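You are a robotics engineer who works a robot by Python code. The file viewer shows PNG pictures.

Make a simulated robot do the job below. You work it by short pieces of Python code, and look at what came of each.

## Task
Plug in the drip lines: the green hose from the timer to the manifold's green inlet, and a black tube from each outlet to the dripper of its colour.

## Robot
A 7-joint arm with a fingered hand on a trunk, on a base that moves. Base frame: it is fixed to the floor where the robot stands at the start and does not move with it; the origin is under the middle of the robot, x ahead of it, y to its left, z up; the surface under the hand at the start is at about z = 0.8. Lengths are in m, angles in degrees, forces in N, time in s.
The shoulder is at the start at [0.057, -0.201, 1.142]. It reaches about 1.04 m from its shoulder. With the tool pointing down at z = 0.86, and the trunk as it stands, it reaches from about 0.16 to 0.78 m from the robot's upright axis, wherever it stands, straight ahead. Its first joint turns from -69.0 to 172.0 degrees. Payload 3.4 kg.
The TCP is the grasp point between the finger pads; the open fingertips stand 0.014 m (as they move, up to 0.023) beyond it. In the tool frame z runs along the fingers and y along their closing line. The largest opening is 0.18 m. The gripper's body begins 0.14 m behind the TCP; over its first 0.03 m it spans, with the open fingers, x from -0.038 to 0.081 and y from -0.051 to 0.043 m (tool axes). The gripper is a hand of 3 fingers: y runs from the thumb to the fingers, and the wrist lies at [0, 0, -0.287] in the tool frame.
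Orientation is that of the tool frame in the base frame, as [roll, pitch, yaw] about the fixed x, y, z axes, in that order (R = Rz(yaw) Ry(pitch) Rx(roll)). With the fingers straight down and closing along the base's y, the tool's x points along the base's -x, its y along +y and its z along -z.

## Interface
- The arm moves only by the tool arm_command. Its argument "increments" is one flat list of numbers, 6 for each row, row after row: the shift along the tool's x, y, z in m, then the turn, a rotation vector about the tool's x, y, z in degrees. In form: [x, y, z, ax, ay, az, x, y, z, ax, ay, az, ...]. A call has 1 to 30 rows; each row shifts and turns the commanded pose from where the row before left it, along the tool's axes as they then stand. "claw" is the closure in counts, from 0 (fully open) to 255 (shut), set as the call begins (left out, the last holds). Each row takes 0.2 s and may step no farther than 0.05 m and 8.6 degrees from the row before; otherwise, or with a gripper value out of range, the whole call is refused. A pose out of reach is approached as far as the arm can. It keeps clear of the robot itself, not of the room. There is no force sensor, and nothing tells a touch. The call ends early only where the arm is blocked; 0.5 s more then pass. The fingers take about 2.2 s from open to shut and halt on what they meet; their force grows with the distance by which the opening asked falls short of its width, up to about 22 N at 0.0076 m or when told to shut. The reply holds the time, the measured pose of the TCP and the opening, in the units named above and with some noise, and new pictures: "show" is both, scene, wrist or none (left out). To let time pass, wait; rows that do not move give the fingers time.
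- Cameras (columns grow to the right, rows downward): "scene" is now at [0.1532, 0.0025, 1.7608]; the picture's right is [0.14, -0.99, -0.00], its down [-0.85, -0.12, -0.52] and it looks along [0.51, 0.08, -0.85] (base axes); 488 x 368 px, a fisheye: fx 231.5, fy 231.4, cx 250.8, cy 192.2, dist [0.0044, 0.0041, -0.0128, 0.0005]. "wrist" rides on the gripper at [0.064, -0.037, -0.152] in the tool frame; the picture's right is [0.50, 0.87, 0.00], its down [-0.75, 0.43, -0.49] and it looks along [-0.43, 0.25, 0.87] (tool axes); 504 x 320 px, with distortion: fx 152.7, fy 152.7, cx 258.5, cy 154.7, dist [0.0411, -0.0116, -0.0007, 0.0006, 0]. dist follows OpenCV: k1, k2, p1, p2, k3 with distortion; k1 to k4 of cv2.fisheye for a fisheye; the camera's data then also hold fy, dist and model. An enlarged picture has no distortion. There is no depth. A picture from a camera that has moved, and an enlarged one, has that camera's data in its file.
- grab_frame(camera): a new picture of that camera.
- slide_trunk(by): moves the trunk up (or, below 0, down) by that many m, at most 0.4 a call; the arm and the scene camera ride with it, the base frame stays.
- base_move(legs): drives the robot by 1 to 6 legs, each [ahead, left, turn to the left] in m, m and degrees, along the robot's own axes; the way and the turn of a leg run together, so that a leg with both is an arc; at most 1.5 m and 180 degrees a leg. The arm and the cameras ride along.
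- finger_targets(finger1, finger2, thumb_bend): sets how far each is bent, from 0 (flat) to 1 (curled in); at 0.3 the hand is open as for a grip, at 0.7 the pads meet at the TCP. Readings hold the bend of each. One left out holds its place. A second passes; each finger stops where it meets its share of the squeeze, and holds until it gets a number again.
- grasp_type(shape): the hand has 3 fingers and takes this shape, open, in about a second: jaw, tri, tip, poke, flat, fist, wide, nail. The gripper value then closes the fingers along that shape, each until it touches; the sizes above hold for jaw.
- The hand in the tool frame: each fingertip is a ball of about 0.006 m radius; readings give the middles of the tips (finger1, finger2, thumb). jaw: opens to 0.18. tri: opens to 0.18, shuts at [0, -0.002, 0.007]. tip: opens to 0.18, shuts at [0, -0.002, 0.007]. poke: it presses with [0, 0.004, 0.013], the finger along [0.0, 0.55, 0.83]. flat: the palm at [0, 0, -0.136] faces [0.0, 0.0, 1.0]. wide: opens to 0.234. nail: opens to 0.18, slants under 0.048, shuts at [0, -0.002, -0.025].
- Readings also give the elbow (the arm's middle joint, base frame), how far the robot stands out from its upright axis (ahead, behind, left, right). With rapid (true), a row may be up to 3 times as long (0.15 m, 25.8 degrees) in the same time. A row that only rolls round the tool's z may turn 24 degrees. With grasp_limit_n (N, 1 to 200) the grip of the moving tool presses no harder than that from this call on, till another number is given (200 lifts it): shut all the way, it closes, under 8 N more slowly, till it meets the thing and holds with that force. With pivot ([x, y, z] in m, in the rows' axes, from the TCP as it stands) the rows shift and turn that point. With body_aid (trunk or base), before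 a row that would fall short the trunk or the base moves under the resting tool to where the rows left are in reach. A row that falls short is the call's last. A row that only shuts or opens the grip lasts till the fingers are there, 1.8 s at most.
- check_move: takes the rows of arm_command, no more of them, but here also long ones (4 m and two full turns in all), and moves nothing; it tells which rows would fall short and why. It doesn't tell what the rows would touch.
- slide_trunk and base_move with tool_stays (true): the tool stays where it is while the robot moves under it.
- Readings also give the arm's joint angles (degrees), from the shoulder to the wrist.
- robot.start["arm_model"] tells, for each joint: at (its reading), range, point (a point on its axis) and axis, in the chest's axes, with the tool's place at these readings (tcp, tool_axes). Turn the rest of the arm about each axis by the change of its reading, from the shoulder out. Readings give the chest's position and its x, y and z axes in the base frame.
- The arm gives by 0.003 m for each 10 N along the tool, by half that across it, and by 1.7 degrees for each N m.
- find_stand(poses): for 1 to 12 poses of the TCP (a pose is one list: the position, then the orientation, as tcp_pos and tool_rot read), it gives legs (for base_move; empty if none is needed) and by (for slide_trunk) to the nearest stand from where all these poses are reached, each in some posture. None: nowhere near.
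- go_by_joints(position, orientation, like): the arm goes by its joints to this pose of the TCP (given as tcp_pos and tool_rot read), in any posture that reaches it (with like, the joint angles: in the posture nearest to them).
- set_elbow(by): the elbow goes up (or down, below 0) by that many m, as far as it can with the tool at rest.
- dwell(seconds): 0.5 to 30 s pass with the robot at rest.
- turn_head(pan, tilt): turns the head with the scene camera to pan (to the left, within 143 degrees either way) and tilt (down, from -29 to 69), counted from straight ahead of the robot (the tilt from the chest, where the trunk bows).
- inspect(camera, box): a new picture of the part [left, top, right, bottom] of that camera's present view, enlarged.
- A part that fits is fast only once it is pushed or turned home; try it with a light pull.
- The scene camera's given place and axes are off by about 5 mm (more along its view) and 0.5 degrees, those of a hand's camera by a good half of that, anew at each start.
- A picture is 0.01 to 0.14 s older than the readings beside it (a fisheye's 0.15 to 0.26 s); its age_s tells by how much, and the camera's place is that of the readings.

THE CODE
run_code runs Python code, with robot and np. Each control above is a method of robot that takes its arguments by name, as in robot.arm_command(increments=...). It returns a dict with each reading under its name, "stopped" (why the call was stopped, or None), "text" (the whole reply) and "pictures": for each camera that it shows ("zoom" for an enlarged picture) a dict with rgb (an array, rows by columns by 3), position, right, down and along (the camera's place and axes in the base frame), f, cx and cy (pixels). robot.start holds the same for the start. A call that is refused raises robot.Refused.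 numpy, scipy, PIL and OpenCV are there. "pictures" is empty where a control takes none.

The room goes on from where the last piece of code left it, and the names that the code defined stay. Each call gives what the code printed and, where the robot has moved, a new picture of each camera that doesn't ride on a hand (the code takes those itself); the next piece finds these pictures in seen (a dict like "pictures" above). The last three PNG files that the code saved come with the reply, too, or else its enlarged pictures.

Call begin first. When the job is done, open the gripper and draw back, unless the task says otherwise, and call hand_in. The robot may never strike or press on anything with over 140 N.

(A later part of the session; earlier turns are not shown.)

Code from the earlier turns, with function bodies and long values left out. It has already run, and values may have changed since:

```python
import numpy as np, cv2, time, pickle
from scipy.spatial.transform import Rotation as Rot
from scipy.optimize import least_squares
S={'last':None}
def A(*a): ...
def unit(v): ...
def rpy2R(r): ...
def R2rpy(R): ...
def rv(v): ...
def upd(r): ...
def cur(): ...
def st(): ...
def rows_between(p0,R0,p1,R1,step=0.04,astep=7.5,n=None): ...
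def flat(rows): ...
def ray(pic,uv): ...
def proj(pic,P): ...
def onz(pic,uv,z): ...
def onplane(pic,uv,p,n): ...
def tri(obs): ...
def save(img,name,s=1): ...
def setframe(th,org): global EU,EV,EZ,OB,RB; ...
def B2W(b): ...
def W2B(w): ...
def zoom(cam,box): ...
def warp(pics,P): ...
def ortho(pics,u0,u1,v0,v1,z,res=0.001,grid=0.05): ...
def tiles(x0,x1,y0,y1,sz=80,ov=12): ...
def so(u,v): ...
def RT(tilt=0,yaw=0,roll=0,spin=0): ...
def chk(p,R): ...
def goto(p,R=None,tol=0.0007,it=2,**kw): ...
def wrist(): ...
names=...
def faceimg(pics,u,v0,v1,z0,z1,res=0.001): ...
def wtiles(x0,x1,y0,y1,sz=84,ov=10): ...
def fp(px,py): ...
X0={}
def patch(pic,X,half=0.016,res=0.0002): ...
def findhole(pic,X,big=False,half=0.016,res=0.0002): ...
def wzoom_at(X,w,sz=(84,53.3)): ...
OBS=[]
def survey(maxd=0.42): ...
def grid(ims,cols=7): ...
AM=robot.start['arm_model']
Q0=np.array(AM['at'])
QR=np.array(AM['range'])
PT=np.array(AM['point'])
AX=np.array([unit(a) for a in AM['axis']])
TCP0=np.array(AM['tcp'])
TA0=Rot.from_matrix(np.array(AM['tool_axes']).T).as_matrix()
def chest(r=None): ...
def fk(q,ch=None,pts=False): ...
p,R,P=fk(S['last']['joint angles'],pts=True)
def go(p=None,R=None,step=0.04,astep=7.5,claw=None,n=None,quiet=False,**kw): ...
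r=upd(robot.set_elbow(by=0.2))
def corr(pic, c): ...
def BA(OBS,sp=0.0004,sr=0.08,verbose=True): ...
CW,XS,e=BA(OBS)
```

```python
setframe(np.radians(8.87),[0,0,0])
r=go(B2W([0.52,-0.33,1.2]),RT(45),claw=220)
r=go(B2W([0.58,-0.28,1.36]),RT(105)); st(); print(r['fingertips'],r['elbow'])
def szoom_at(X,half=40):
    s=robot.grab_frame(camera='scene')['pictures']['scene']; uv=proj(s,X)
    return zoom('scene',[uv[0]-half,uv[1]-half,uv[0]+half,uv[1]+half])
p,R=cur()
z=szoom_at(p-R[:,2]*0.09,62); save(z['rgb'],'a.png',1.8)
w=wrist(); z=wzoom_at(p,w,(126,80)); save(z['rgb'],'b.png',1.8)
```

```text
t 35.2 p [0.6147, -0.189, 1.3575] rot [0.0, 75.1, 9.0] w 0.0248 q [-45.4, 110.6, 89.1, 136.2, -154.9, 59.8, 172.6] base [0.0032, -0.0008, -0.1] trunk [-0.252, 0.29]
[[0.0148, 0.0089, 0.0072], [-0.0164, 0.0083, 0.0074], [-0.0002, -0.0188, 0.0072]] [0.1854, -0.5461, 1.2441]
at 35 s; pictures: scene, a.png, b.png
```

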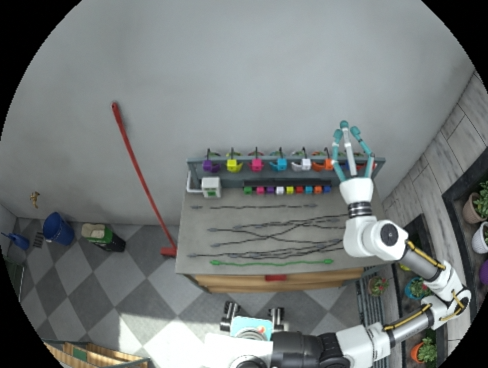

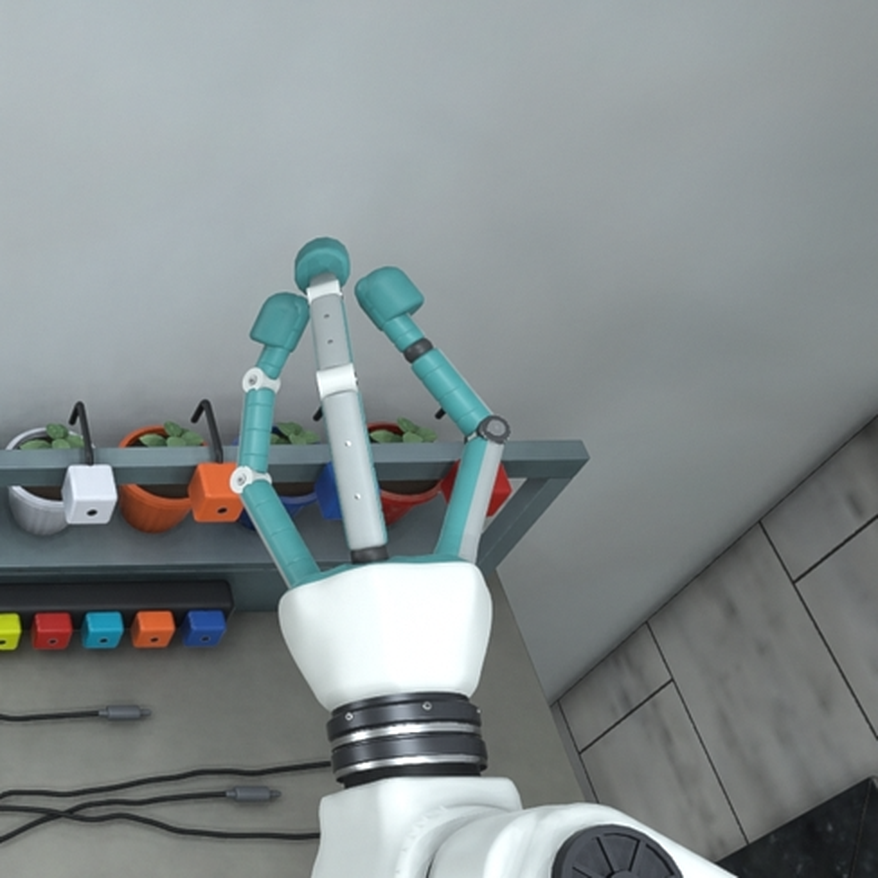

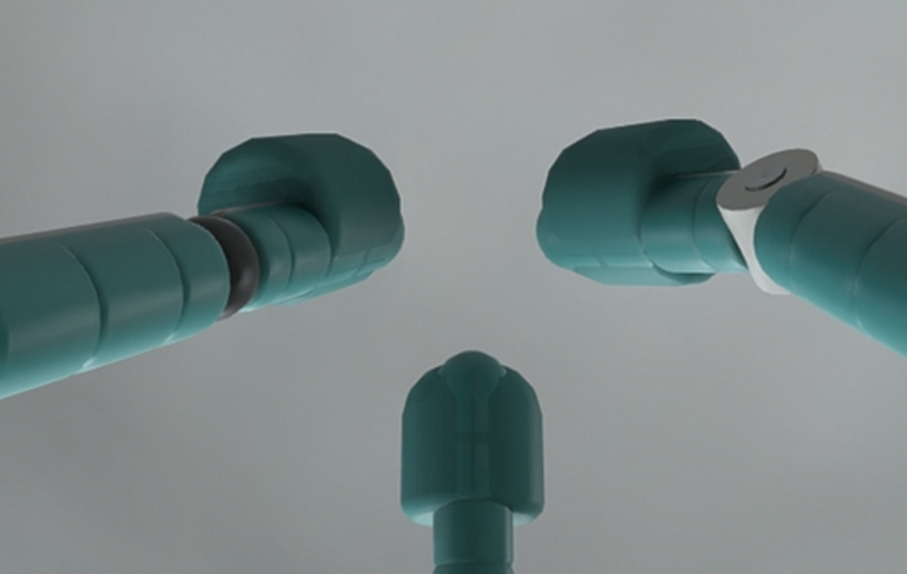

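```python
r=go(B2W([0.52,-0.33,1.2]),RT(45))
r=upd(robot.set_elbow(by=0.2)); st()
for b in [(0.62,0.62,0.0),(0.55,0.55,0.15),(0.5,0.5,0.7),(0.5,0.5,0.8),(0.5,0.5,0.9),(0.5,0.5,1.0),(0.62,0.62,1.0),(0.66,0.66,1.0),(0.7,0.7,1.0)]:
    r=upd(robot.finger_targets(finger1=b[0],finger2=b[1],thumb_bend=b[2])); print(b,r['bend'],r['fingertips'],r['width'])
p,R=cur(); w=wrist(); z=wzoom_at(p,w,(189,120)); save(z['rgb'],'b.png',1.5)
for sh in ['nail','tip','tri']:
    r=upd(robot.grasp_type(shape=sh))
    for c in [180,210,225,240,255]:
        r=upd(robot.arm_command(increments=[0]*6,claw=c)); print(sh,c,r['bend'],r['fingertips'],r['width'])
    if sh=='nail':
        w=wrist(); z=wzoom_at(p,w,(189,120)); save(z['rgb'],'c.png',1.5)
```

```text
t 40.5 p [0.5629, -0.246, 1.2027] rot [180.0, 45.1, -171.1] w 0.0248 q [16.5, 146.7, 1.1, 116.7, -42.4, 33.1, 102.1] base [0.0032, -0.0008, -0.1] trunk [-0.252, 0.29]
(0.62, 0.62, 0.0) [0.62, 0.62, 0.34] [[0.0203, 0.0128, 0.0085], [-0.021, 0.0125, 0.007], [0.0006, -0.0942, 0.0048]] 0.0933
(0.55, 0.55, 0.15) [0.55, 0.55, 0.12] [[0.0343, 0.02, 0.0077], [-0.0351, 0.0202, 0.0069], [-0.0002, -0.118, -0.0014]] 0.1275
(0.5, 0.5, 0.7) [0.5, 0.5, 0.34] [[0.045, 0.0266, 0.0075], [-0.045, 0.0249, 0.0065], [-0.001, -0.0436, 0.0176]] 0.0678
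(0.5, 0.5, 0.8) [0.5, 0.5, 0.79] [[0.045, 0.0266, 0.0075], [-0.045, 0.0249, 0.0065], [0.0003, 0.017, -0.0034]] 0.0314
(0.5, 0.5, 0.9) [0.5, 0.5, 0.9] [[0.045, 0.0266, 0.0075], [-0.045, 0.0249, 0.0065], [0.0003, 0.0367, -0.0192]] 0.038
(0.5, 0.5, 1.0) [0.5, 0.5, 1.0] [[0.045, 0.0266, 0.0075], [-0.045, 0.0249, 0.0065], [-0.0002, 0.0529, -0.0384]] 0.0542
(0.62, 0.62, 1.0) [0.62, 0.62, 1.0] [[0.0214, 0.0119, 0.0083], [-0.0222, 0.0117, 0.007], [-0.0002, 0.0529, -0.0384]] 0.0494
(0.66, 0.66, 1.0) [0.66, 0.66, 1.0] [[0.0136, 0.0074, 0.0084], [-0.0138, 0.0075, 0.007], [-0.0002, 0.0529, -0.0384]] 0.0502
(0.7, 0.7, 1.0) [0.7, 0.7, 1.0] [[0.0057, 0.0036, 0.0077], [-0.0066, 0.0033, 0.0069], [-0.0002, 0.0529, -0.0384]] 0.0527
nail 180 [0.62, 0.62, 0.48] [[0.0284, 0.0158, -0.0185], [-0.0273, 0.0163, -0.0183], [0.0001, -0.0315, -0.0194]] 0.0523
nail 210 [0.69, 0.69, 0.48] [[0.019, 0.0113, -0.0249], [-0.019, 0.0116, -0.0248], [0.0003, -0.0217, -0.025]] 0.0326
nail 225 [0.71, 0.71, 0.48] [[0.0138, 0.0086, -0.0254], [-0.0142, 0.0083, -0.0247], [0.0002, -0.0166, -0.0251]] 0.021
nail 240 [0.74, 0.74, 0.48] [[0.0072, 0.0047, -0.0268], [-0.0077, 0.0032, -0.0269], [0.0008, -0.0097, -0.0276]] 0.0113
nail 255 [0.75, 0.75, 0.5] [[0.0046, 0.0023, -0.0247], [-0.0061, 0.0014, -0.025], [0.0002, -0.0043, -0.027]] 0.0
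tip 180 [0.59, 0.58, 0.58] [[0.0283, 0.0167, 0.0071], [-0.0286, 0.0162, 0.0072], [-0.0006, -0.0319, 0.0075]] 0.0522
tip 210 [0.63, 0.63, 0.62] [[0.0188, 0.0115, 0.0067], [-0.019, 0.0109, 0.0069], [0.0002, -0.0216, 0.0074]] 0.0323
tip 225 [0.66, 0.66, 0.66] [[0.014, 0.0082, 0.0061], [-0.0123, 0.0076, 0.0069], [0.0003, -0.0165, 0.007]] 0.0191
tip 240 [0.68, 0.68, 0.68] [[0.0092, 0.0048, 0.0066], [-0.0097, 0.0045, 0.0065], [0.0011, -0.011, 0.0083]] 0.0097
tip 255 [0.7, 0.7, 0.7] [[0.0045, 0.004, 0.0069], [-0.0044, 0.0036, 0.0068], [0.0005, -0.0035, 0.0079]] 0.0
tri 180 [0.59, 0.58, 0.58] [[0.0277, 0.0155, 0.007], [-0.0279, 0.0178, 0.0068], [0.0007, -0.0331, 0.0072]] 0.0526
tri 210 [0.63, 0.63, 0.63] [[0.0182, 0.011, 0.0061], [-0.0188, 0.0101, 0.007], [0.0003, -0.0223, 0.007]] 0.0323
tri 225 [0.66, 0.66, 0.65] [[0.014, 0.0078, 0.007], [-0.0148, 0.0082, 0.0069], [-0.0009, -0.0169, 0.0068]] 0.0221
tri 240 [0.7, 0.7, 0.68] [[0.0065, 0.0033, 0.0046], [-0.0045, 0.0032, 0.0051], [0.0003, -0.0078, 0.0056]] 0.0103
tri 255 [0.7, 0.71, 0.71] [[0.0043, 0.0027, 0.007], [-0.0045, 0.003, 0.0063], [-0.0003, -0.0032, 0.0057]] 0.0
at 74 s; pictures: scene, b.png, c.png
```

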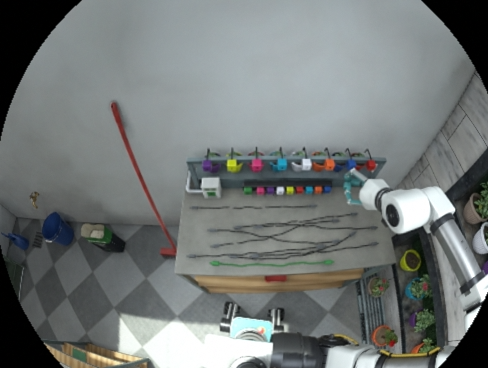

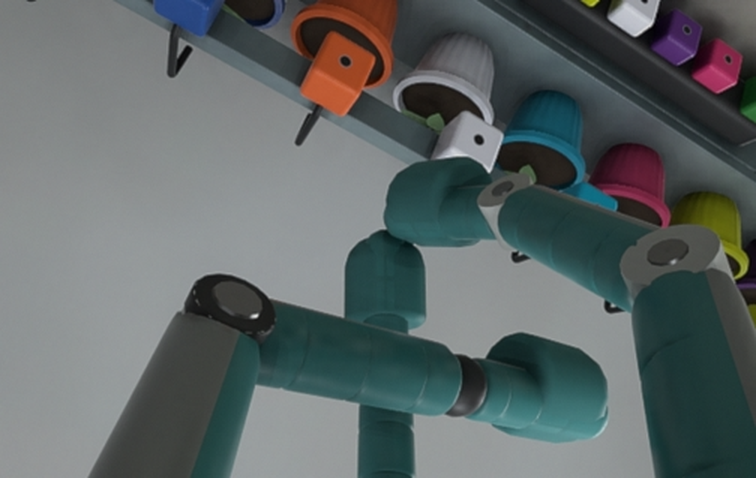

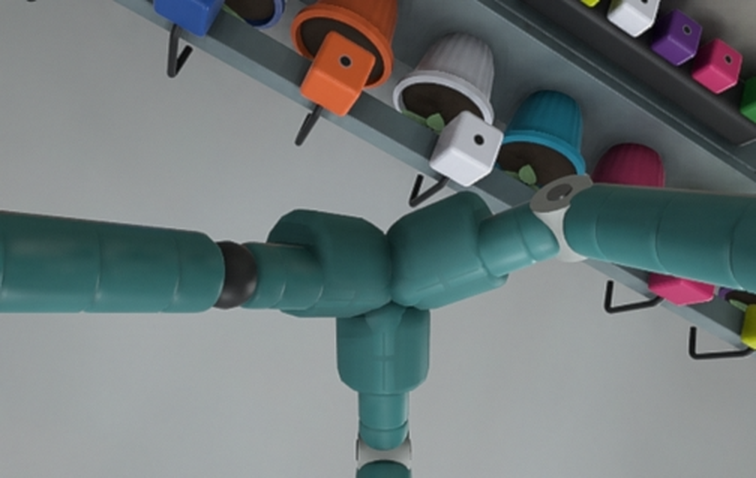

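```python
r=upd(robot.grasp_type(shape='jaw'))
def rodr(a,th):
    K=np.array([[0,-a[2],a[1]],[a[2],0,-a[0]],[-a[1],a[0],0]]); return np.eye(3)+np.sin(th)*K+(1-np.cos(th))*K@K
def fkJ(q,ch):
    c,C=ch; R=C.copy(); t=c.copy(); P=[];Aa=[]
    for i in range(7):
        P.append(R@PT[i]+t); Aa.append(R@AX[i])
        Ri=rodr(AX[i],np.radians(q[i]-Q0[i])); t=R@(PT[i]-Ri@PT[i])+t; R=R@Ri
    p=R@TCP0+t; P=np.array(P);Aa=np.array(Aa)
    J=np.vstack([np.cross(Aa,p-P).T,Aa.T])
    return p,R@TA0,J,P
QM=QR.mean(1); QH=(QR[:,1]-QR[:,0])/2
def margin(q): return np.minimum(q-QR[:,0],QR[:,1]-q).min()
def ik(p,R,q,ch,it=60,opt=True):
    q=np.array(q,float)
    for k in range(it):
        p1,R1,J,P=fkJ(q,ch); e=np.concatenate([p-p1,0.3*Rot.from_matrix(R@R1.T).as_rotvec()]); J=J.copy(); J[3:]*=0.3
        Ji=J.T@np.linalg.inv(J@J.T+1e-4*np.eye(6)); dq=np.degrees(Ji@e)
        if opt and k<it-8:
            g=np.exp(-(q-QR[:,0])/20)-np.exp(-(QR[:,1]-q)/20); dq+=(np.eye(7)-Ji@J)@g*25
        m=np.abs(dq).max(); q=np.clip(q+dq*min(1,15/max(m,1e-9)),QR[:,0],QR[:,1])
    return q,np.linalg.norm(e),P
CH0=chest(robot.start)
def chest_at(bu,bv,hd,dz):
    # base at bench coords, heading rel. to bench
    Rz=RB@rv([0,0,hd]); return B2W([bu,bv,0])+Rz@A(0.037,-0.004,1.1435+dz),Rz@CH0[1]
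def RP(yaw,tilt=30,spin=90,roll=0): return RT(tilt,yaw,roll,spin)
for spin in (90,-30):
  for dz in (0,0.15):
    for bv in (0.2,0.35,0.5):
        ch=chest_at(0,bv,0,dz); out=[]
        for yaw,b in [(90,(0.5,0,0.8)),(-90,(0.5,0,0.8)),(0,(0.68,0,0.845)),(0,(0.68,0,1.035))]:
            best=[]
            for q7 in (-130,0,130):
                q,e,P=ik(B2W(b),RP(yaw,30,spin),[5,125,5,105,-50,70,q7],ch)
                if e<0.002: best.append((round(margin(q)),list(np.round(q).astype(int))))
            best=sorted(best,reverse=True)[:1]; out.append(best)
        print(spin,dz,bv); [print('    ',str(o).replace('np.int64','')) for o in out]
```

```text
90 0 0.2
     [(20, [(-46), (125), (17), (105), (-33), (39), (88)])]
     []
     [(9, [(-52), (138), (37), (119), (58), (-46), (90)])]
     [(10, [(-39), (137), (51), (94), (-81), (61), (-135)])]
90 0 0.35
     [(27, [(-39), (115), (7), (91), (-30), (54), (72)])]
     [(7, [(-53), (140), (36), (104), (-93), (77), (-34)])]
     [(22, [(-43), (125), (25), (115), (64), (-37), (70)])]
     [(17, [(-33), (123), (42), (90), (-77), (60), (-155)])]
90 0 0.5
     [(24, [(-42), (115), (0), (70), (-19), (68), (51)])]
     [(20, [(-44), (127), (22), (99), (-97), (71), (-51)])]
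     [(10, [(-34), (137), (-13), (91), (3), (12), (133)])]
     [(7, [(-16), (140), (-13), (83), (-19), (36), (155)])]
90 0.15 0.2
     [(0, [(-66), (135), (12), (100), (0), (22), (54)])]
     []
     []
     [(10, [(-49), (137), (40), (120), (65), (-49), (85)])]
90 0.15 0.35
     [(3, [(-63), (127), (3), (87), (2), (38), (42)])]
     []
     [(4, [(-62), (136), (25), (86), (-98), (19), (-128)])]
     [(22, [(-42), (125), (32), (94), (-84), (41), (-147)])]
90 0.15 0.5
     []
     [(1, [(-65), (136), (22), (88), (-100), (55), (-41)])]
     [(7, [(-59), (128), (6), (88), (27), (-2), (101)])]
     [(9, [(-30), (138), (-15), (91), (-3), (17), (139)])]
-30 0 0.2
     [(19, [(-47), (125), (18), (105), (-34), (39), (-31)])]
     []
     [(7, [(-53), (140), (44), (98), (-99), (44), (122)])]
     [(10, [(-38), (137), (50), (94), (-80), (60), (105)])]
-30 0 0.35
     [(27, [(-39), (115), (8), (91), (-31), (54), (-48)])]
     [(6, [(-53), (141), (35), (104), (-92), (77), (-154)])]
     [(20, [(-45), (127), (28), (93), (-86), (35), (96)])]
     [(22, [(-30), (125), (36), (90), (-74), (57), (84)])]
-30 0 0.5
     [(27, [(63), (78), (-66), (63), (-63), (88), (-50)])]
     [(1, [(-43), (129), (19), (99), (-95), (68), (-171)])]
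     [(26, [(-40), (119), (16), (81), (-61), (31), (58)])]
     [(29, [(-24), (118), (25), (77), (-64), (56), (59)])]
-30 0.15 0.2
     [(0, [(-66), (135), (12), (100), (-1), (22), (-65)])]
     []
     []
     [(8, [(-50), (139), (45), (98), (-94), (47), (118)])]
-30 0.15 0.35
     [(47, [(41), (68), (-55), (76), (-72), (68), (-38)])]
     []
     [(4, [(-58), (143), (5), (98), (7), (-13), (16)])]
     [(21, [(-41), (126), (30), (94), (-83), (40), (93)])]
-30 0.15 0.5
     [(37, [(49), (68), (-64), (50), (-62), (78), (-61)])]
     [(1, [(-65), (138), (19), (88), (-99), (53), (-161)])]
     [(5, [(-61), (127), (9), (79), (-20), (7), (26)])]
     [(29, [(-35), (118), (17), (81), (-63), (37), (60)])]
at 74 s; pictures: scene
```

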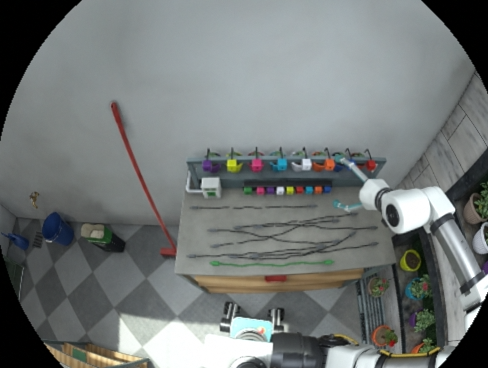

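```python
def path_margin(ch,spin,tilt,q=None,seq=None,show=False):
    q=[-10,115,15,95,-70,50,70+(spin+30 if spin<0 else -220)] if q is None else q
    q,e,P=ik(B2W((0.68,0,0.845)),RP(0,tilt,spin),q,ch); m=[margin(q) if e<0.002 else -99]; qs=[q]
    for yaw,b in seq:
        qq=q.copy(); mm=99
        for s in np.linspace(0.2,1,5):
            qq,e,P=ik(B2W(A(0.68,0,0.845)*(1-s)+s*A(*b)),RP(yaw*s,tilt,spin),qq,ch,it=22); mm=min(mm,margin(qq) if e<0.003 else -99)
        m.append(mm); qs.append(qq)
    return np.round(m),np.round(qs)
seq=[(90,(0.45,0,0.8)),(-90,(0.45,0,0.8)),(0,(0.68,0,1.035))]
t=time.time()
for spin in (-30,90):
  for dz in (-0.2,-0.1):
    for hd,bv in ((0,0.3),(0,0.45),(0,0.6),(-20,0.5),(-20,0.65),(25,0.1),(25,0.3)):
        m,qs=path_margin(chest_at(0,bv,hd,dz),spin,20,seq=seq); print(spin,dz,hd,bv,m,qs[0],qs[2])
print(time.time()-t)
r=upd(robot.turn_head(pan=100,tilt=55)); save(r['pictures']['scene']['rgb'],'a.png',2); SL=r['pictures']['scene']
r=upd(robot.turn_head(pan=8.9,tilt=58))
```

```text
-30 -0.2 0 0.3 [ 13.  20. -99.   4.] [-36. 134.  43.  82. -66.  67.  83.] [-11. 147.  10. 114. -53.  65. 172.]
-30 -0.2 0 0.45 [20. 27.  0.  9.] [-31. 127.  31.  71. -60.  67.  62.] [ -5. 134.   4. 107. -70.  76. 172.]
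-30 -0.2 0 0.6 [ 20.  23.  19. -99.] [-35. 127.  20.  49. -44.  70.  36.] [  3. 121.  -5.  92. -80.  81. 153.]
-30 -0.2 -20 0.5 [-99.   2.   1. -99.] [-54. 147.  49.  46. -50.  70.  48.] [-34. 141.  38.  90. -73.  80. 164.]
-30 -0.2 -20 0.65 [-99 -99 -99 -99] [-64. 147.  -6.  12.  13.  81.  18.] [-37. 135.  33.  73. -74.  78. 143.]
-30 -0.2 25 0.1 [ 24.  19. -99.  13.] [-18. 123.  31.  98. -76.  74. 111.] [  1. 147.  -3. 127. -34.  55. 172.]
-30 -0.2 25 0.3 [ 35.  22. -99.  22.] [ 23. 112.  -9.  95. -77.  77.  87.] [ 16. 147. -29. 127. -56.  62. 172.]
-30 -0.1 0 0.3 [ 14.  21. -99.  10.] [-42. 133.  38.  86. -70.  56.  87.] [-22. 147.   8. 118. -61.  51. 172.]
-30 -0.1 0 0.45 [ 22.  29. -99.  16.] [-37. 125.  27.  76. -61.  56.  64.] [-16. 129.   6. 110. -80.  69. 172.]
-30 -0.1 0 0.6 [23. 30. 13. 14.] [-40. 124.  16.  56. -42.  58.  36.] [ -4. 112.  -3.  95. -89.  77. 159.]
-30 -0.1 -20 0.5 [-99.   3.   2. -99.] [-59. 147.  44.  53. -49.  59.  49.] [-43. 141.  36.  93. -79.  72. 170.]
-30 -0.1 -20 0.65 [-99. -99.   0. -99.] [-66. 147.  11.  23.  -4.  67.  19.] [-44. 135.  30.  77. -77.  68. 149.]
-30 -0.1 25 0.1 [ 26.  15. -99.  20.] [-26. 121.  28. 103. -83.  65. 118.] [-10. 147.  -8. 131. -29.  35. 172.]
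-30 -0.1 25 0.3 [ 41.  23. -99.  29.] [ 28. 106. -22. 100. -86.  69.  91.] [  2. 147. -29. 129. -68.  50. 172.]
90 -0.2 0 0.3 [ 15. -99.  13.   6.] [ -39.  132.   49.   81.  -70.   71. -156.] [-25. 134.  37. 112. -72.  88. -45.]
90 -0.2 0 0.45 [-99. -99.  22. -99.] [ -41.  122.   50.   70.  -71.   75. -172.] [ -8. 123.  15. 106. -78.  87. -65.]
90 -0.2 0 0.6 [-99. -99.   0. -99.] [ -49.  119.   57.   46.  -70.   80. -172.] [  3. 118.  -2.  92. -82.  84. -87.]
90 -0.2 -20 0.5 [-99. -99.   3. -99.] [ -62.  147.   72.   44.  -70.   78. -172.] [-37. 139.  43.  90. -77.  84. -75.]
90 -0.2 -20 0.65 [-99 -99 -99 -99] [ -65.  147.   -4.   10.   12.   81. -172.] [-38. 134.  35.  73. -76.  80. -96.]
90 -0.2 25 0.1 [ 25. -99.  14.  15.] [ -19.  122.   33.   98.  -77.   76. -128.] [-21. 133.  35. 120. -63.  91. -16.]
90 -0.2 25 0.3 [ 19. -99.  19.  10.] [  24.  108.   -7.   95.  -81.   81. -153.] [ 28. 124. -18. 125. -74.  92. -44.]
90 -0.1 0 0.3 [ 16. -99.  13.  12.] [ -44.  131.   43.   86.  -73.   59. -152.] [-37. 134.  37. 115. -80.  80. -37.]
90 -0.1 0 0.45 [-99. -99.  26. -99.] [ -45.  120.   42.   75.  -71.   62. -172.] [-20. 120.  16. 110. -87.  79. -58.]
90 -0.1 0 0.6 [-99. -99.   2. -99.] [ -56.  115.   54.   53.  -69.   69. -172.] [ -4. 112.  -2.  95. -90.  77. -81.]
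90 -0.1 -20 0.5 [-99. -99.   4. -99.] [ -66.  146.   67.   51.  -69.   68. -172.] [-46. 139.  41.  93. -82.  75. -69.]
90 -0.1 -20 0.65 [-99 -99 -99 -99] [ -66.  147.   22.   12.   -9.   75. -172.] [-45. 134.  32.  76. -78.  70. -91.]
90 -0.1 25 0.1 [ 26. -99.  15.  21.] [ -26.  121.   29.  103.  -84.   65. -122.] [-34. 132.  35. 123. -74.  82.  -9.]
90 -0.1 25 0.3 [ 23. -99.  16.  16.] [  30.  104.  -23.  100.  -87.   71. -149.] [ 20. 118. -23. 128. -85.  83. -36.]
11.337650775909424
at 79 s; pictures: scene, a.png
```

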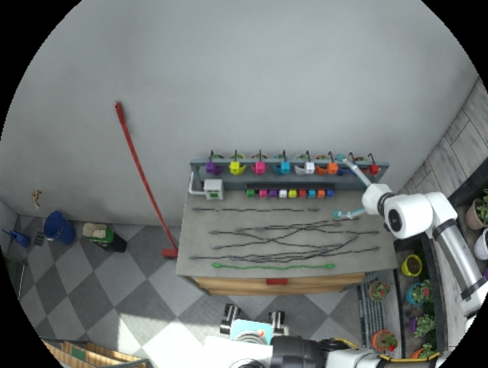

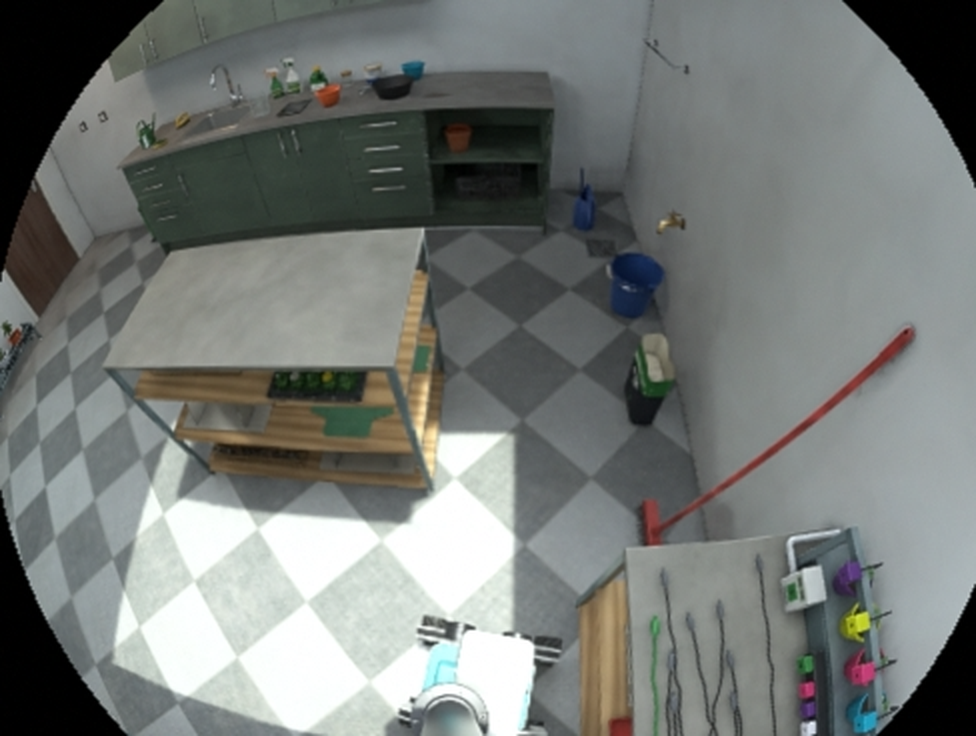

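```python
for n,uv,z in [('island foot',(431,490),0),('island top',(394,367),0.85),('broom',(650,505),0.03),('broom2',(650,542),0.03),('bin',(642,420),0),('bench leg',(583,603),0),('bench top',(627,548),0.794),('wheelFL',(560,650),0.05),('wheelRL',(418,630),0.05)]:
    print(n,W2B(onz(SL,A(*uv)/2,z)))
def basepose():
    x,y,h=S['last']['robot x, y, heading']; b=W2B([x,y,0]); return A(b[0],b[1],h-np.degrees(np.arctan2(EU[1],EU[0])))
def base_to(bu,bv,hd,**kw):
    x,y,h=S['last']['robot x, y, heading']; d=rv([0,0,-h])@(B2W([bu,bv,0])-A(x,y,0)); dh=hd-basepose()[2]
    legs=[]
    if abs(dh)>1.5:
        d2=rv([0,0,-dh])@d; legs=[[0,0,float(dh)]]
        if np.linalg.norm(d2)>0.005: legs.append([float(d2[0]),float(d2[1]),0])
    else: legs=[[float(d[0]),float(d[1]),0]]
    r=upd(robot.base_move(legs=legs,**kw)); print('base',basepose()); return r
print(basepose())
r=go(B2W([0.45,-0.36,1.15]),RT(15))
r=upd(robot.slide_trunk(by=-0.1)); st()
r=base_to(-0.01,0.25,10); print(r['text'])
```

```text
island foot [-0.2279  0.7624  0.    ]
island top [-0.2095  0.7492  0.85  ]
broom [0.6682 0.688  0.03  ]
broom2 [0.6504 0.5303 0.03  ]
bin [0.6973 1.1118 0.    ]
bench leg [0.3757 0.3038 0.    ]
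bench top [0.3445 0.3095 0.794 ]
wheelFL [0.2804 0.1229 0.05  ]
wheelRL [-0.2257  0.183   0.05  ]
[ 0.003  -0.0013 -8.97  ]
t 82.7 p [0.5032, -0.286, 1.0482] rot [179.7, 15.0, -171.1] w 0.1796 q [22.4, 143.2, 3.4, 110.6, -38.0, 67.2, 96.5] base [0.0032, -0.0008, -0.1] trunk [-0.152, 0.39]
base [-0.0126  0.25   10.23  ]
time: 86.4
tcp_pos: [0.5168, 0.14, 1.0488]
tool_rot: [179.9, 15.0, -152.0]
width: 0.1796
shape: jaw
bend: [0.3, 0.3, 0.3]
fingertips: [[0.0832, 0.0481, 0.007], [-0.0843, 0.0485, 0.0074], [0.0002, -0.0961, 0.0067]]
joint angles: [22.7, 142.6, 2.7, 110.6, -38.5, 67.2, 96.0]
elbow: [0.1784, -0.1327, 1.3509]
trunk travel left (down, up): [-0.153, 0.39]
robot x, y, heading: [-0.051, 0.2451, 19.1]
stands out: [0.588, 0.288, 0.271, 0.512]
chest position: [0.0269, 0.2756, 1.0456]
chest axes: [[0.9104, 0.313, -0.2707], [-0.3254, 0.9456, -0.0011], [0.2556, 0.0891, 0.9627]]
head pan, tilt: [9.0, 58.1]
at 86 s; pictures: scene
```

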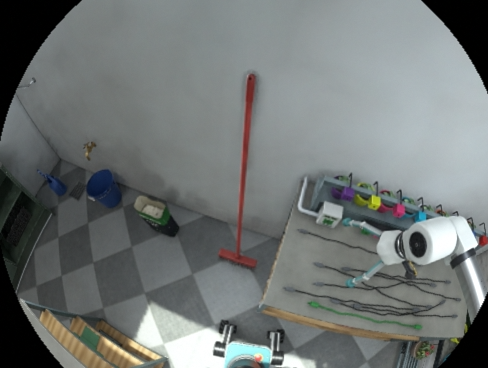

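```python
r=upd(robot.turn_head(pan=-30,tilt=48))
for n in XS:
    if sum(o['n']==n for o in OBS)>1: X0[n]=XS[n]
for i,n in enumerate(names[2:10]): X0[n]=XS['Mpink']+i*(XS['Mblue']-XS['Mpink'])/7
for i,n in enumerate(names[10:]): X0[n]=XS['Dyellow']+(i-1)*(XS['Dorange']-XS['Dyellow'])/4
X0['G']=X0['Mpink']+0.058*EV; X0['T']=X0['Mpink']+0.226*EV
for n in names: print(n,W2B(X0[n]))
OBS1=list(OBS); OBS=[]
def settle(): return upd(robot.dwell(seconds=0.5))
poses=[((0.58,-0.08,0.93),(25,0,0,-30)),((0.60,-0.02,1.03),(25,0,0,-30)),((0.60,0.06,0.92),(30,0,0,0)),((0.58,0.08,0.95),(30,0,0,-90)),((0.58,0.0,0.98),(50,0,0,-150)),((0.56,-0.1,0.95),(55,0,0,-110)),((0.60,-0.2,0.92),(25,0,0,-30)),((0.60,-0.25,0.97),(25,0,0,30))]
for b,o in poses:
    r=go(B2W(b),RT(*o),claw=120)
    if not r['ok']: st(); break
    settle()
    ims=survey(0.36); print(W2B(cur()[0]),S['last']['joint angles'],S['last']['trunk travel left (down, up)'],[(a,b) for a,b,c in ims])
CW2,XS2,e=BA(OBS)
```

```text
T [0.7002 0.1571 0.8435]
G [ 0.7002 -0.0109  0.8435]
Mpink [ 0.7002 -0.0689  0.8435]
Mpurple [ 0.7002 -0.1148  0.8436]
Mwhite [ 0.7002 -0.1607  0.8436]
Myellow [ 0.7002 -0.2066  0.8437]
Mred [ 0.7001 -0.2524  0.8438]
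Mcyan [ 0.7001 -0.2983  0.8438]
Morange [ 0.7001 -0.3442  0.8439]
Mblue [ 0.7001 -0.3901  0.8439]
Dpurple [0.7003 0.1496 1.0327]
Dyellow [0.7003 0.05   1.0329]
Dpink [ 0.7003 -0.0497  1.0331]
Dcyan [ 0.7002 -0.1494  1.0333]
Dwhite [ 0.7002 -0.2491  1.0334]
Dorange [ 0.7002 -0.3487  1.0336]
Dblue [ 0.7002 -0.4484  1.0338]
Dred [ 0.7002 -0.5481  1.034 ]
OFF by 0.0085 m 0.6 deg 
t 89.6 p [0.5869, 0.0025, 0.9273] rot [-167.5, 21.5, -138.8] w 0.0913 q [34.1, 122.1, -16.3, 115.0, -71.2, 59.1, 86.9] base [-0.0533, 0.2465, 19.0] trunk [-0.153, 0.39]
Traceback (most recent call last):
  File "code19", line 17, in <module>
    CW2,XS2,e=BA(OBS)
              ~~^^^^^
  File "code13", line 17, in BA
    s=least_squares(res,x0,loss='soft_l1',f_scale=2,x_scale='jac'); c,X,D=un(s.x)
  File "code13", line 14, in res
    out=np.concatenate(out)
ValueError: need at least one array to concatenate
at 90 s; pictures: scene
```

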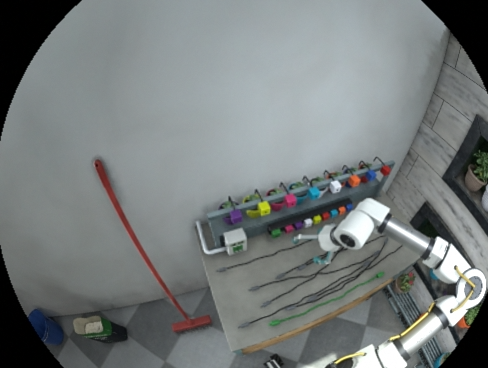

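```python
tg=B2W((0.58,-0.08,0.93)); print(W2B(cur()[0]-tg))
for i in range(3): settle(); print(W2B(cur()[0]-tg),S['last']['robot x, y, heading'],S['last']['chest position'])
r=go(tg,RT(25,0,0,-30)); print(W2B(cur()[0]-tg))
for i in range(3): settle(); print(W2B(cur()[0]-tg),R2rpy(RT(25,0,0,-30).T@cur()[1]))
```

```text
[ 0.0003 -0.008  -0.0027]
[ 0.0001 -0.0108 -0.003 ] [-0.0512, 0.2491, 19.0] [0.0304, 0.2666, 1.0459]
[ 0.     -0.0107 -0.003 ] [-0.0513, 0.2492, 19.0] [0.0294, 0.269, 1.0456]
[ 0.0001 -0.0107 -0.0029] [-0.0512, 0.2491, 19.0] [0.0295, 0.2688, 1.0456]
[-0.0009  0.0014  0.0009]
[-0.0009  0.0012  0.0009] [-0.0358 -0.0368 -0.0214]
[-0.0009  0.0012  0.001 ] [-0.0358 -0.0368 -0.0214]
[-0.0009  0.0013  0.001 ] [ 0.0642 -0.0368 -0.0214]
at 94 s; pictures: scene
```

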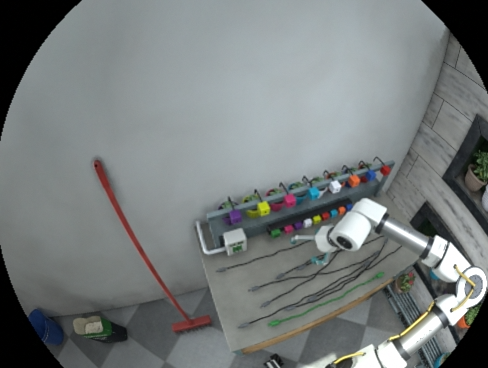

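```python
def goto(p,R=None,tol=0.0004,it=3,**kw):
    p=np.array(p,float)
    R=cur()[1] if R is None else R
    r=go(p,R,quiet=True,**kw)
    if r['stopped']: r['ok']=False; return r
    kw.pop('n',None); kw.pop('claw',None)
    for i in range(it):
        r=settle(); p1,R1=cur(); e=np.linalg.norm(p1-p); ea=np.degrees(Rot.from_matrix(R1.T@R).magnitude())
        if (e<tol and ea<0.3) or e>0.03 or ea>6: break
        r=go(p,R,quiet=True,**kw)
        if r['stopped']: break
    p1,R1=cur(); e=np.linalg.norm(p1-p); ea=np.degrees(Rot.from_matrix(R1.T@R).magnitude())
    r['ok']=(e<max(0.002,2*tol) and ea<1 and not r['stopped'])
    if not r['ok']: print('goto OFF by %.4f m %.1f deg'%(e,ea)); st()
    return r
_bt=base_to
def base_to(bu,bv,hd,**kw):
    r=_bt(bu,bv,hd,**kw); upd(robot.dwell(seconds=1.5)); return r
for b,o in poses:
    r=goto(B2W(b),RT(*o),tol=0.003,claw=120)
    if not r['ok']: break
    settle()
    ims=survey(0.36); print(S['last']['joint angles'],S['last']['trunk travel left (down, up)'],[(a,b) for a,b,c in ims])
CW2,XS2,e=BA(OBS)
```

```text
[31.9, 123.0, -13.7, 115.7, -71.4, 58.8, 89.0] [-0.153, 0.39] [('G', 0.83), ('Mpink', 0.92), ('Mpurple', 0.27), ('Mwhite', 0.88), ('Myellow', 0.89), ('Mred', 0.91), ('Dyellow', 0.89), ('Dpink', 0.34), ('Dcyan', 0.89)]
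[21.9, 132.3, 4.4, 108.0, -58.9, 65.0, 89.4] [-0.153, 0.39] [('Dpurple', 0), ('Dyellow', 0.89), ('Dpink', 0.88), ('Dcyan', 0.89)]
[8.4, 135.1, 10.8, 122.3, -76.9, 48.3, 146.6] [-0.153, 0.39] [('T', 0), ('G', 0.56), ('Mpink', 0.9), ('Mpurple', 0.89), ('Mwhite', 0.87), ('Dpurple', 0.36), ('Dyellow', 0.88), ('Dpink', 0.88), ('Dwhite', 0)]
[8.1, 130.4, 21.0, 123.4, -77.1, 59.0, 59.2] [-0.153, 0.39] [('T', 0), ('G', 0.79), ('Dpurple', 0.84), ('Dyellow', 0.87)]
[42.2, 114.0, -3.8, 136.6, -100.3, 61.0, 1.9] [-0.153, 0.39] [('G', 0.81), ('Mpink', 0.91)]
[71.6, 126.6, -47.3, 137.3, -103.4, 39.3, 26.3] [-0.153, 0.39] [('Mpink', 0.91), ('Mpurple', 0.92), ('Mwhite', 0.87), ('Myellow', 0.89), ('Mred', 0.91), ('Dyellow', 0.88), ('Dpink', 0.87), ('Dorange', 0)]
[56.5, 108.2, -31.7, 101.7, -79.9, 73.2, 72.4] [-0.153, 0.39] [('Mpink', 0.41), ('Mpurple', 0.93), ('Mwhite', 0.88), ('Myellow', 0.9), ('Mred', 0), ('Mcyan', 0.91), ('Morange', 0.88), ('Dpink', 0.89), ('Dcyan', 0.75), ('Dwhite', 0.86)]
[53.0, 112.2, -28.0, 93.0, -73.0, 75.0, 122.7] [-0.153, 0.39] [('Mpurple', 0.59), ('Mwhite', 0.88), ('Myellow', 0.91), ('Mred', 0.93), ('Mcyan', 0.93), ('Morange', 0.84), ('Mblue', 0), ('Dpink', 0.36), ('Dcyan', 0.91), ('Dwhite', 0.3), ('Dorange', 0.88), ('Dblue', 0.43)]
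c [-0.002  -0.0032  0.0045  0.1724  0.037  -0.0017] sd [0.0005 0.0008 0.0015 0.1054 0.0872 0.1183]
rms px 0.2507818501108454 max 0.6598460542047917
G [ 0.7032 -0.0082  0.8405] [0.0013 0.0007 0.0017] 2
Mpink [ 0.7022 -0.0677  0.842 ] [0.0011 0.0005 0.0014] 4
Mpurple [ 0.7023 -0.1139  0.842 ] [0.0011 0.0005 0.0014] 3
Mwhite [ 0.7023 -0.16    0.8419] [0.0011 0.0005 0.0014] 5
Myellow [ 0.7026 -0.2061  0.8417] [0.0013 0.0005 0.0016] 4
Mred [ 0.7025 -0.2522  0.8417] [0.0016 0.0006 0.0018] 3
Mcyan [ 0.6984 -0.2975  0.8459] [0.0086 0.0006 0.0085] 2
Morange [ 0.6991 -0.3429  0.8453] [0.0135 0.0031 0.0128] 2
Dpurple [0.6998 0.1504 1.033 ] [0.0125 0.0145 0.0059] 1
Dyellow [0.7026 0.052  1.0323] [0.0011 0.0007 0.0014] 5
Dpink [ 0.7026 -0.0483  1.0323] [0.001  0.0006 0.0013] 4
Dcyan [ 0.7024 -0.1486  1.0322] [0.0012 0.0006 0.0013] 3
Dwhite [ 0.7003 -0.2497  1.0324] [0.0194 0.0049 0.0014] 1
Dorange [ 0.7003 -0.3483  1.0328] [0.0192 0.0048 0.0032] 1
[[ 0.0002 -0.0002 -0.0009  0.0525  0.0022 -0.0156]
 [-0.0003  0.0001  0.0002 -0.0312 -0.0328  0.007 ]
 [-0.0002 -0.0003  0.0005  0.0294  0.0086  0.0311]
 [ 0.      0.0001  0.0001 -0.0137  0.0084 -0.0074]
 [ 0.     -0.0003 -0.      0.0704  0.0065 -0.0009]
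 [-0.0002  0.0004 -0.0004 -0.0564 -0.0689 -0.0043]
 [ 0.0005 -0.0001  0.      0.0309  0.086  -0.0073]
 [ 0.      0.0002  0.0003 -0.077  -0.0046 -0.0023]]
at 127 s; pictures: scene, 285_zoom.png, 286_zoom.png, 287_zoom.png
```

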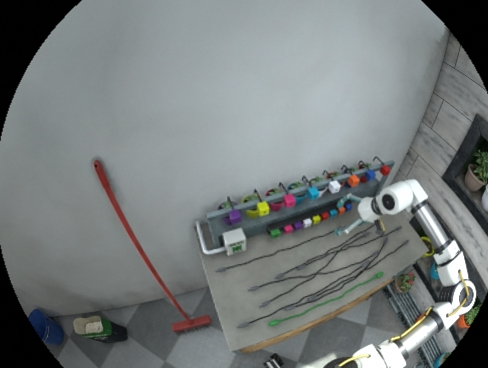

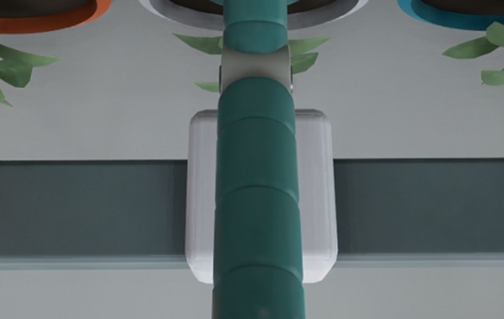

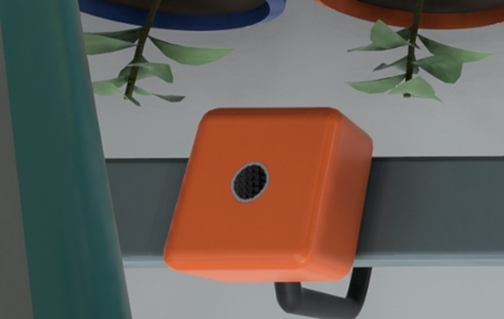

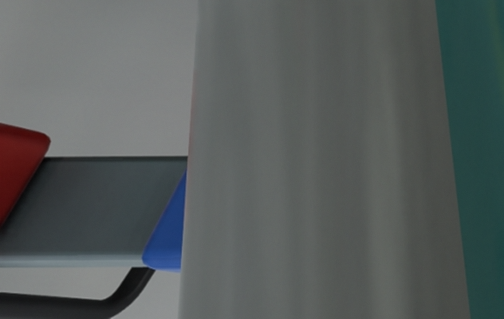

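```python
OBS=OBS1+OBS
CW,XS,e=BA(OBS,verbose=False); print(CW,np.sqrt((e**2).mean()))
for n in XS: print(n,W2B(XS[n]),sum(o['n']==n for o in OBS))
def dummy(): save(np.zeros((8,8,3),np.uint8),'d.png')
_wrist=wrist
def wz(X,w,sz=(84,53.3)):
    z=wzoom_at(X,w,sz); return None if z is None else corr(z,CW)
def wtile(w,pts,sz=(84,53.3)):
    return [z for z in [wz(p,w,sz) for p in pts] if z is not None]
def topimg(pics,c,half=0.04,res=0.0002,yaw=0):
    g=np.arange(-half,half+1e-9,res); V,U=np.meshgrid(-g,-g); Rz=RB@rv([0,0,yaw])
    P=np.array(c)+U[...,None]*Rz[:,0]+V[...,None]*Rz[:,1]
    return warp(pics,P),P
gl=B2W([0.385,0.125,0.802])
views=[]
for b,o in [((0.45,0.0,0.95),(10,40,0,-30)),((0.40,0.10,0.90),(20,90,0,-30)),((0.43,0.12,0.90),(0,20,0,-30))]:
    r=goto(B2W(b),RT(*o),tol=0.003,claw=60)
    if not r['ok']: break
    st(); w=wrist(); views.append(wtile(w,[gl],(110,70)))
save(np.hstack([topimg(v,gl)[0] for v in views]),'a.png')
```

```text
[-0.0014 -0.0029  0.0041  0.275  -0.0497  0.1142] 0.33306865103697697
G [ 0.7021 -0.0086  0.8418] 3
Mpink [ 0.7015 -0.0682  0.8424] 9
Mpurple [ 0.7014 -0.1144  0.8425] 8
Mwhite [ 0.7013 -0.1604  0.8426] 10
Myellow [ 0.7012 -0.2065  0.8426] 7
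Mred [ 0.701  -0.2525  0.8427] 4
Mcyan [ 0.701  -0.2985  0.8428] 5
Morange [ 0.7012 -0.3446  0.8427] 4
Mblue [ 0.7008 -0.3907  0.843 ] 2
Dpurple [0.7    0.1502 1.0333] 1
Dyellow [0.7022 0.0515 1.0327] 9
Dpink [ 0.702  -0.0488  1.0328] 9
Dcyan [ 0.7016 -0.149   1.0329] 6
Dwhite [ 0.7014 -0.2494  1.0331] 7
Dorange [ 0.7012 -0.3492  1.0332] 5
Dblue [ 0.7    -0.4489  1.0336] 1
Dred [ 0.6997 -0.549   1.0337] 1
t 130.5 p [0.4455, 0.0687, 0.9501] rot [-175.0, 8.5, -100.7] w 0.1388 q [32.5, 106.0, 6.3, 122.5, -64.9, 91.1, 63.5] base [-0.0512, 0.2491, 19.0] trunk [-0.153, 0.39]
t 134.5 p [0.3801, 0.1603, 0.899] rot [-169.6, 17.2, -49.3] w 0.1388 q [20.6, 100.9, 10.3, 131.8, -59.9, 78.0, 22.1] base [-0.0513, 0.2492, 19.0] trunk [-0.153, 0.39]
t 139.8 p [0.4066, 0.1845, 0.8998] rot [-180.0, -0.1, -121.0] w 0.1388 q [2.4, 135.5, 21.6, 127.2, -51.6, 67.3, 93.4] base [-0.0512, 0.2492, 19.0] trunk [-0.153, 0.39]
at 140 s; pictures: scene, a.png
```

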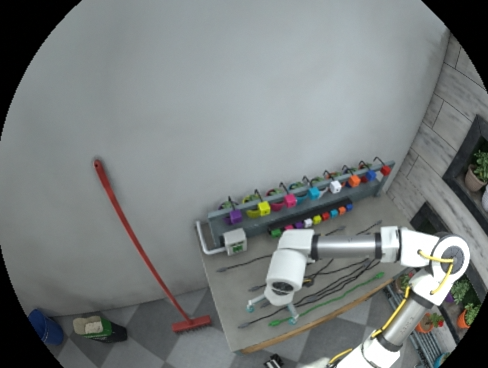

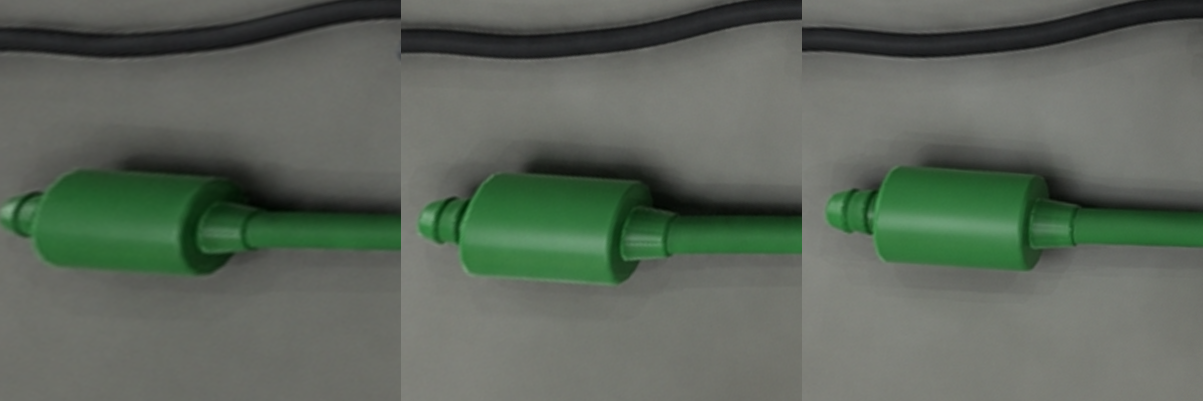

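```python
def tp(c,px,py,half=0.04,res=0.0002): return np.array(c)+(half-res*py)*EU+(half-res*px)*EV
for nm,pp in [('tail',[(247,230),(268,234),(275,225)]),('rearface',[(210,226),(231,233),(235,223)])]:
    X,e=tri([(v[0],proj(v[0],tp(gl,*q))) for v,q in zip(views,pp)]); print(nm,W2B(X),e)
def axisimg(pics,c,ax,half=(0.04,0.02),res=0.0001,cam=None):
    # picture on the plane through the axis that faces the camera
    cam=pics[0]['position']; n=cam-c; n=unit(n-ax*(n@ax)); b=np.cross(n,ax)
    s=np.arange(-half[0],half[0],res); t=np.arange(half[1],-half[1],-res); Sg,Tg=np.meshgrid(s,t)
    P=c+Sg[...,None]*ax+Tg[...,None]*b
    return warp(pics,P),P
c=B2W([0.3812,0.1335,0.8095]); ax=RB@unit([0.05,1,0])
print(W2B(views[2][0]['position']))
save(axisimg(views[2],c,ax,(0.035,0.015))[0],'a.png')
```

```text
tail [0.382  0.107  0.8133] [np.float64(0.0005239433345146385), np.float64(0.0006698794350823667), np.float64(0.00018350566847317965)]
rearface [0.3824 0.1145 0.8129] [np.float64(0.00038516775132884), np.float64(0.0006962763768865708), np.float64(0.0003521146661061137)]
[0.4197 0.0462 1.0454]
at 140 s; pictures: a.png
```

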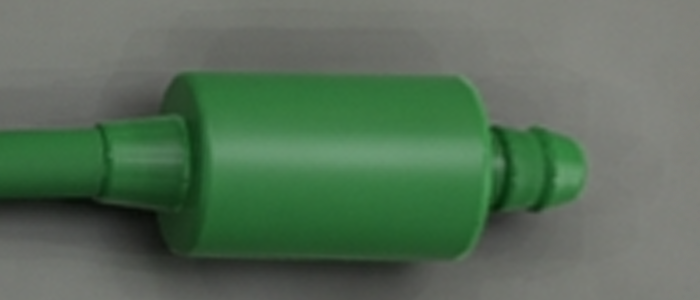

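```python
NOSE=A(-np.cos(np.pi/6),-0.5,0)  # tool direction toward the plug's nose (untilted)
SIDE=A(-0.5,np.cos(np.pi/6),0)   # toward finger2 (left)
def ft(f1=None,f2=None,th=None):
    a={}
    if f1 is not None:a['finger1']=float(f1)
    if f2 is not None:a['finger2']=float(f2)
    if th is not None:a['thumb_bend']=float(th)
    return upd(robot.finger_targets(**a))
def tips(n=1):
    T=[np.array(S['last']['fingertips'])]
    for i in range(n-1): T.append(np.array(settle()['fingertips']))
    T=np.mean(T,0); return np.stack([T@NOSE,T@SIDE,T[:,2]],1)
r=goto(B2W((0.42,0.10,0.92)),RT(25,87,0,-30),tol=0.002)
for b in [(0.9,0.5,0.5),(0.9,0.63,0.63),(1.0,0.63,0.63)]:
    ft(*b); settle(); settle(); print(b,S['last']['bend'],tips(3).round(4).tolist())
    w=wrist(); z=wz(cur()[0],w,(150,95)); save(z['rgb'],'a%d.png'%int(b[0]*10),1.5)
st()
```

```text
(0.9, 0.5, 0.5) [0.85, 0.5, 0.5] [[0.0361, 0.0001, -0.0341], [0.0238, 0.0436, 0.007], [0.0255, -0.0453, 0.0073]]
(0.9, 0.63, 0.63) [0.9, 0.63, 0.63] [[0.0379, 0.0002, -0.0403], [0.0107, 0.0198, 0.0084], [0.0107, -0.0193, 0.0078]]
(1.0, 0.63, 0.63) [1.0, 0.63, 0.63] [[0.0439, -0.0003, -0.0696], [0.0107, 0.0198, 0.0084], [0.0107, -0.0193, 0.0078]]
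t 152.6 p [0.399, 0.1626, 0.9202] rot [-166.7, 21.5, -51.5] w 0.0716 q [15.4, 93.6, 20.2, 128.0, -60.0, 82.9, 24.3] base [-0.0512, 0.2492, 19.0] trunk [-0.153, 0.39]
at 153 s; pictures: scene, a9.png, a10.png
```

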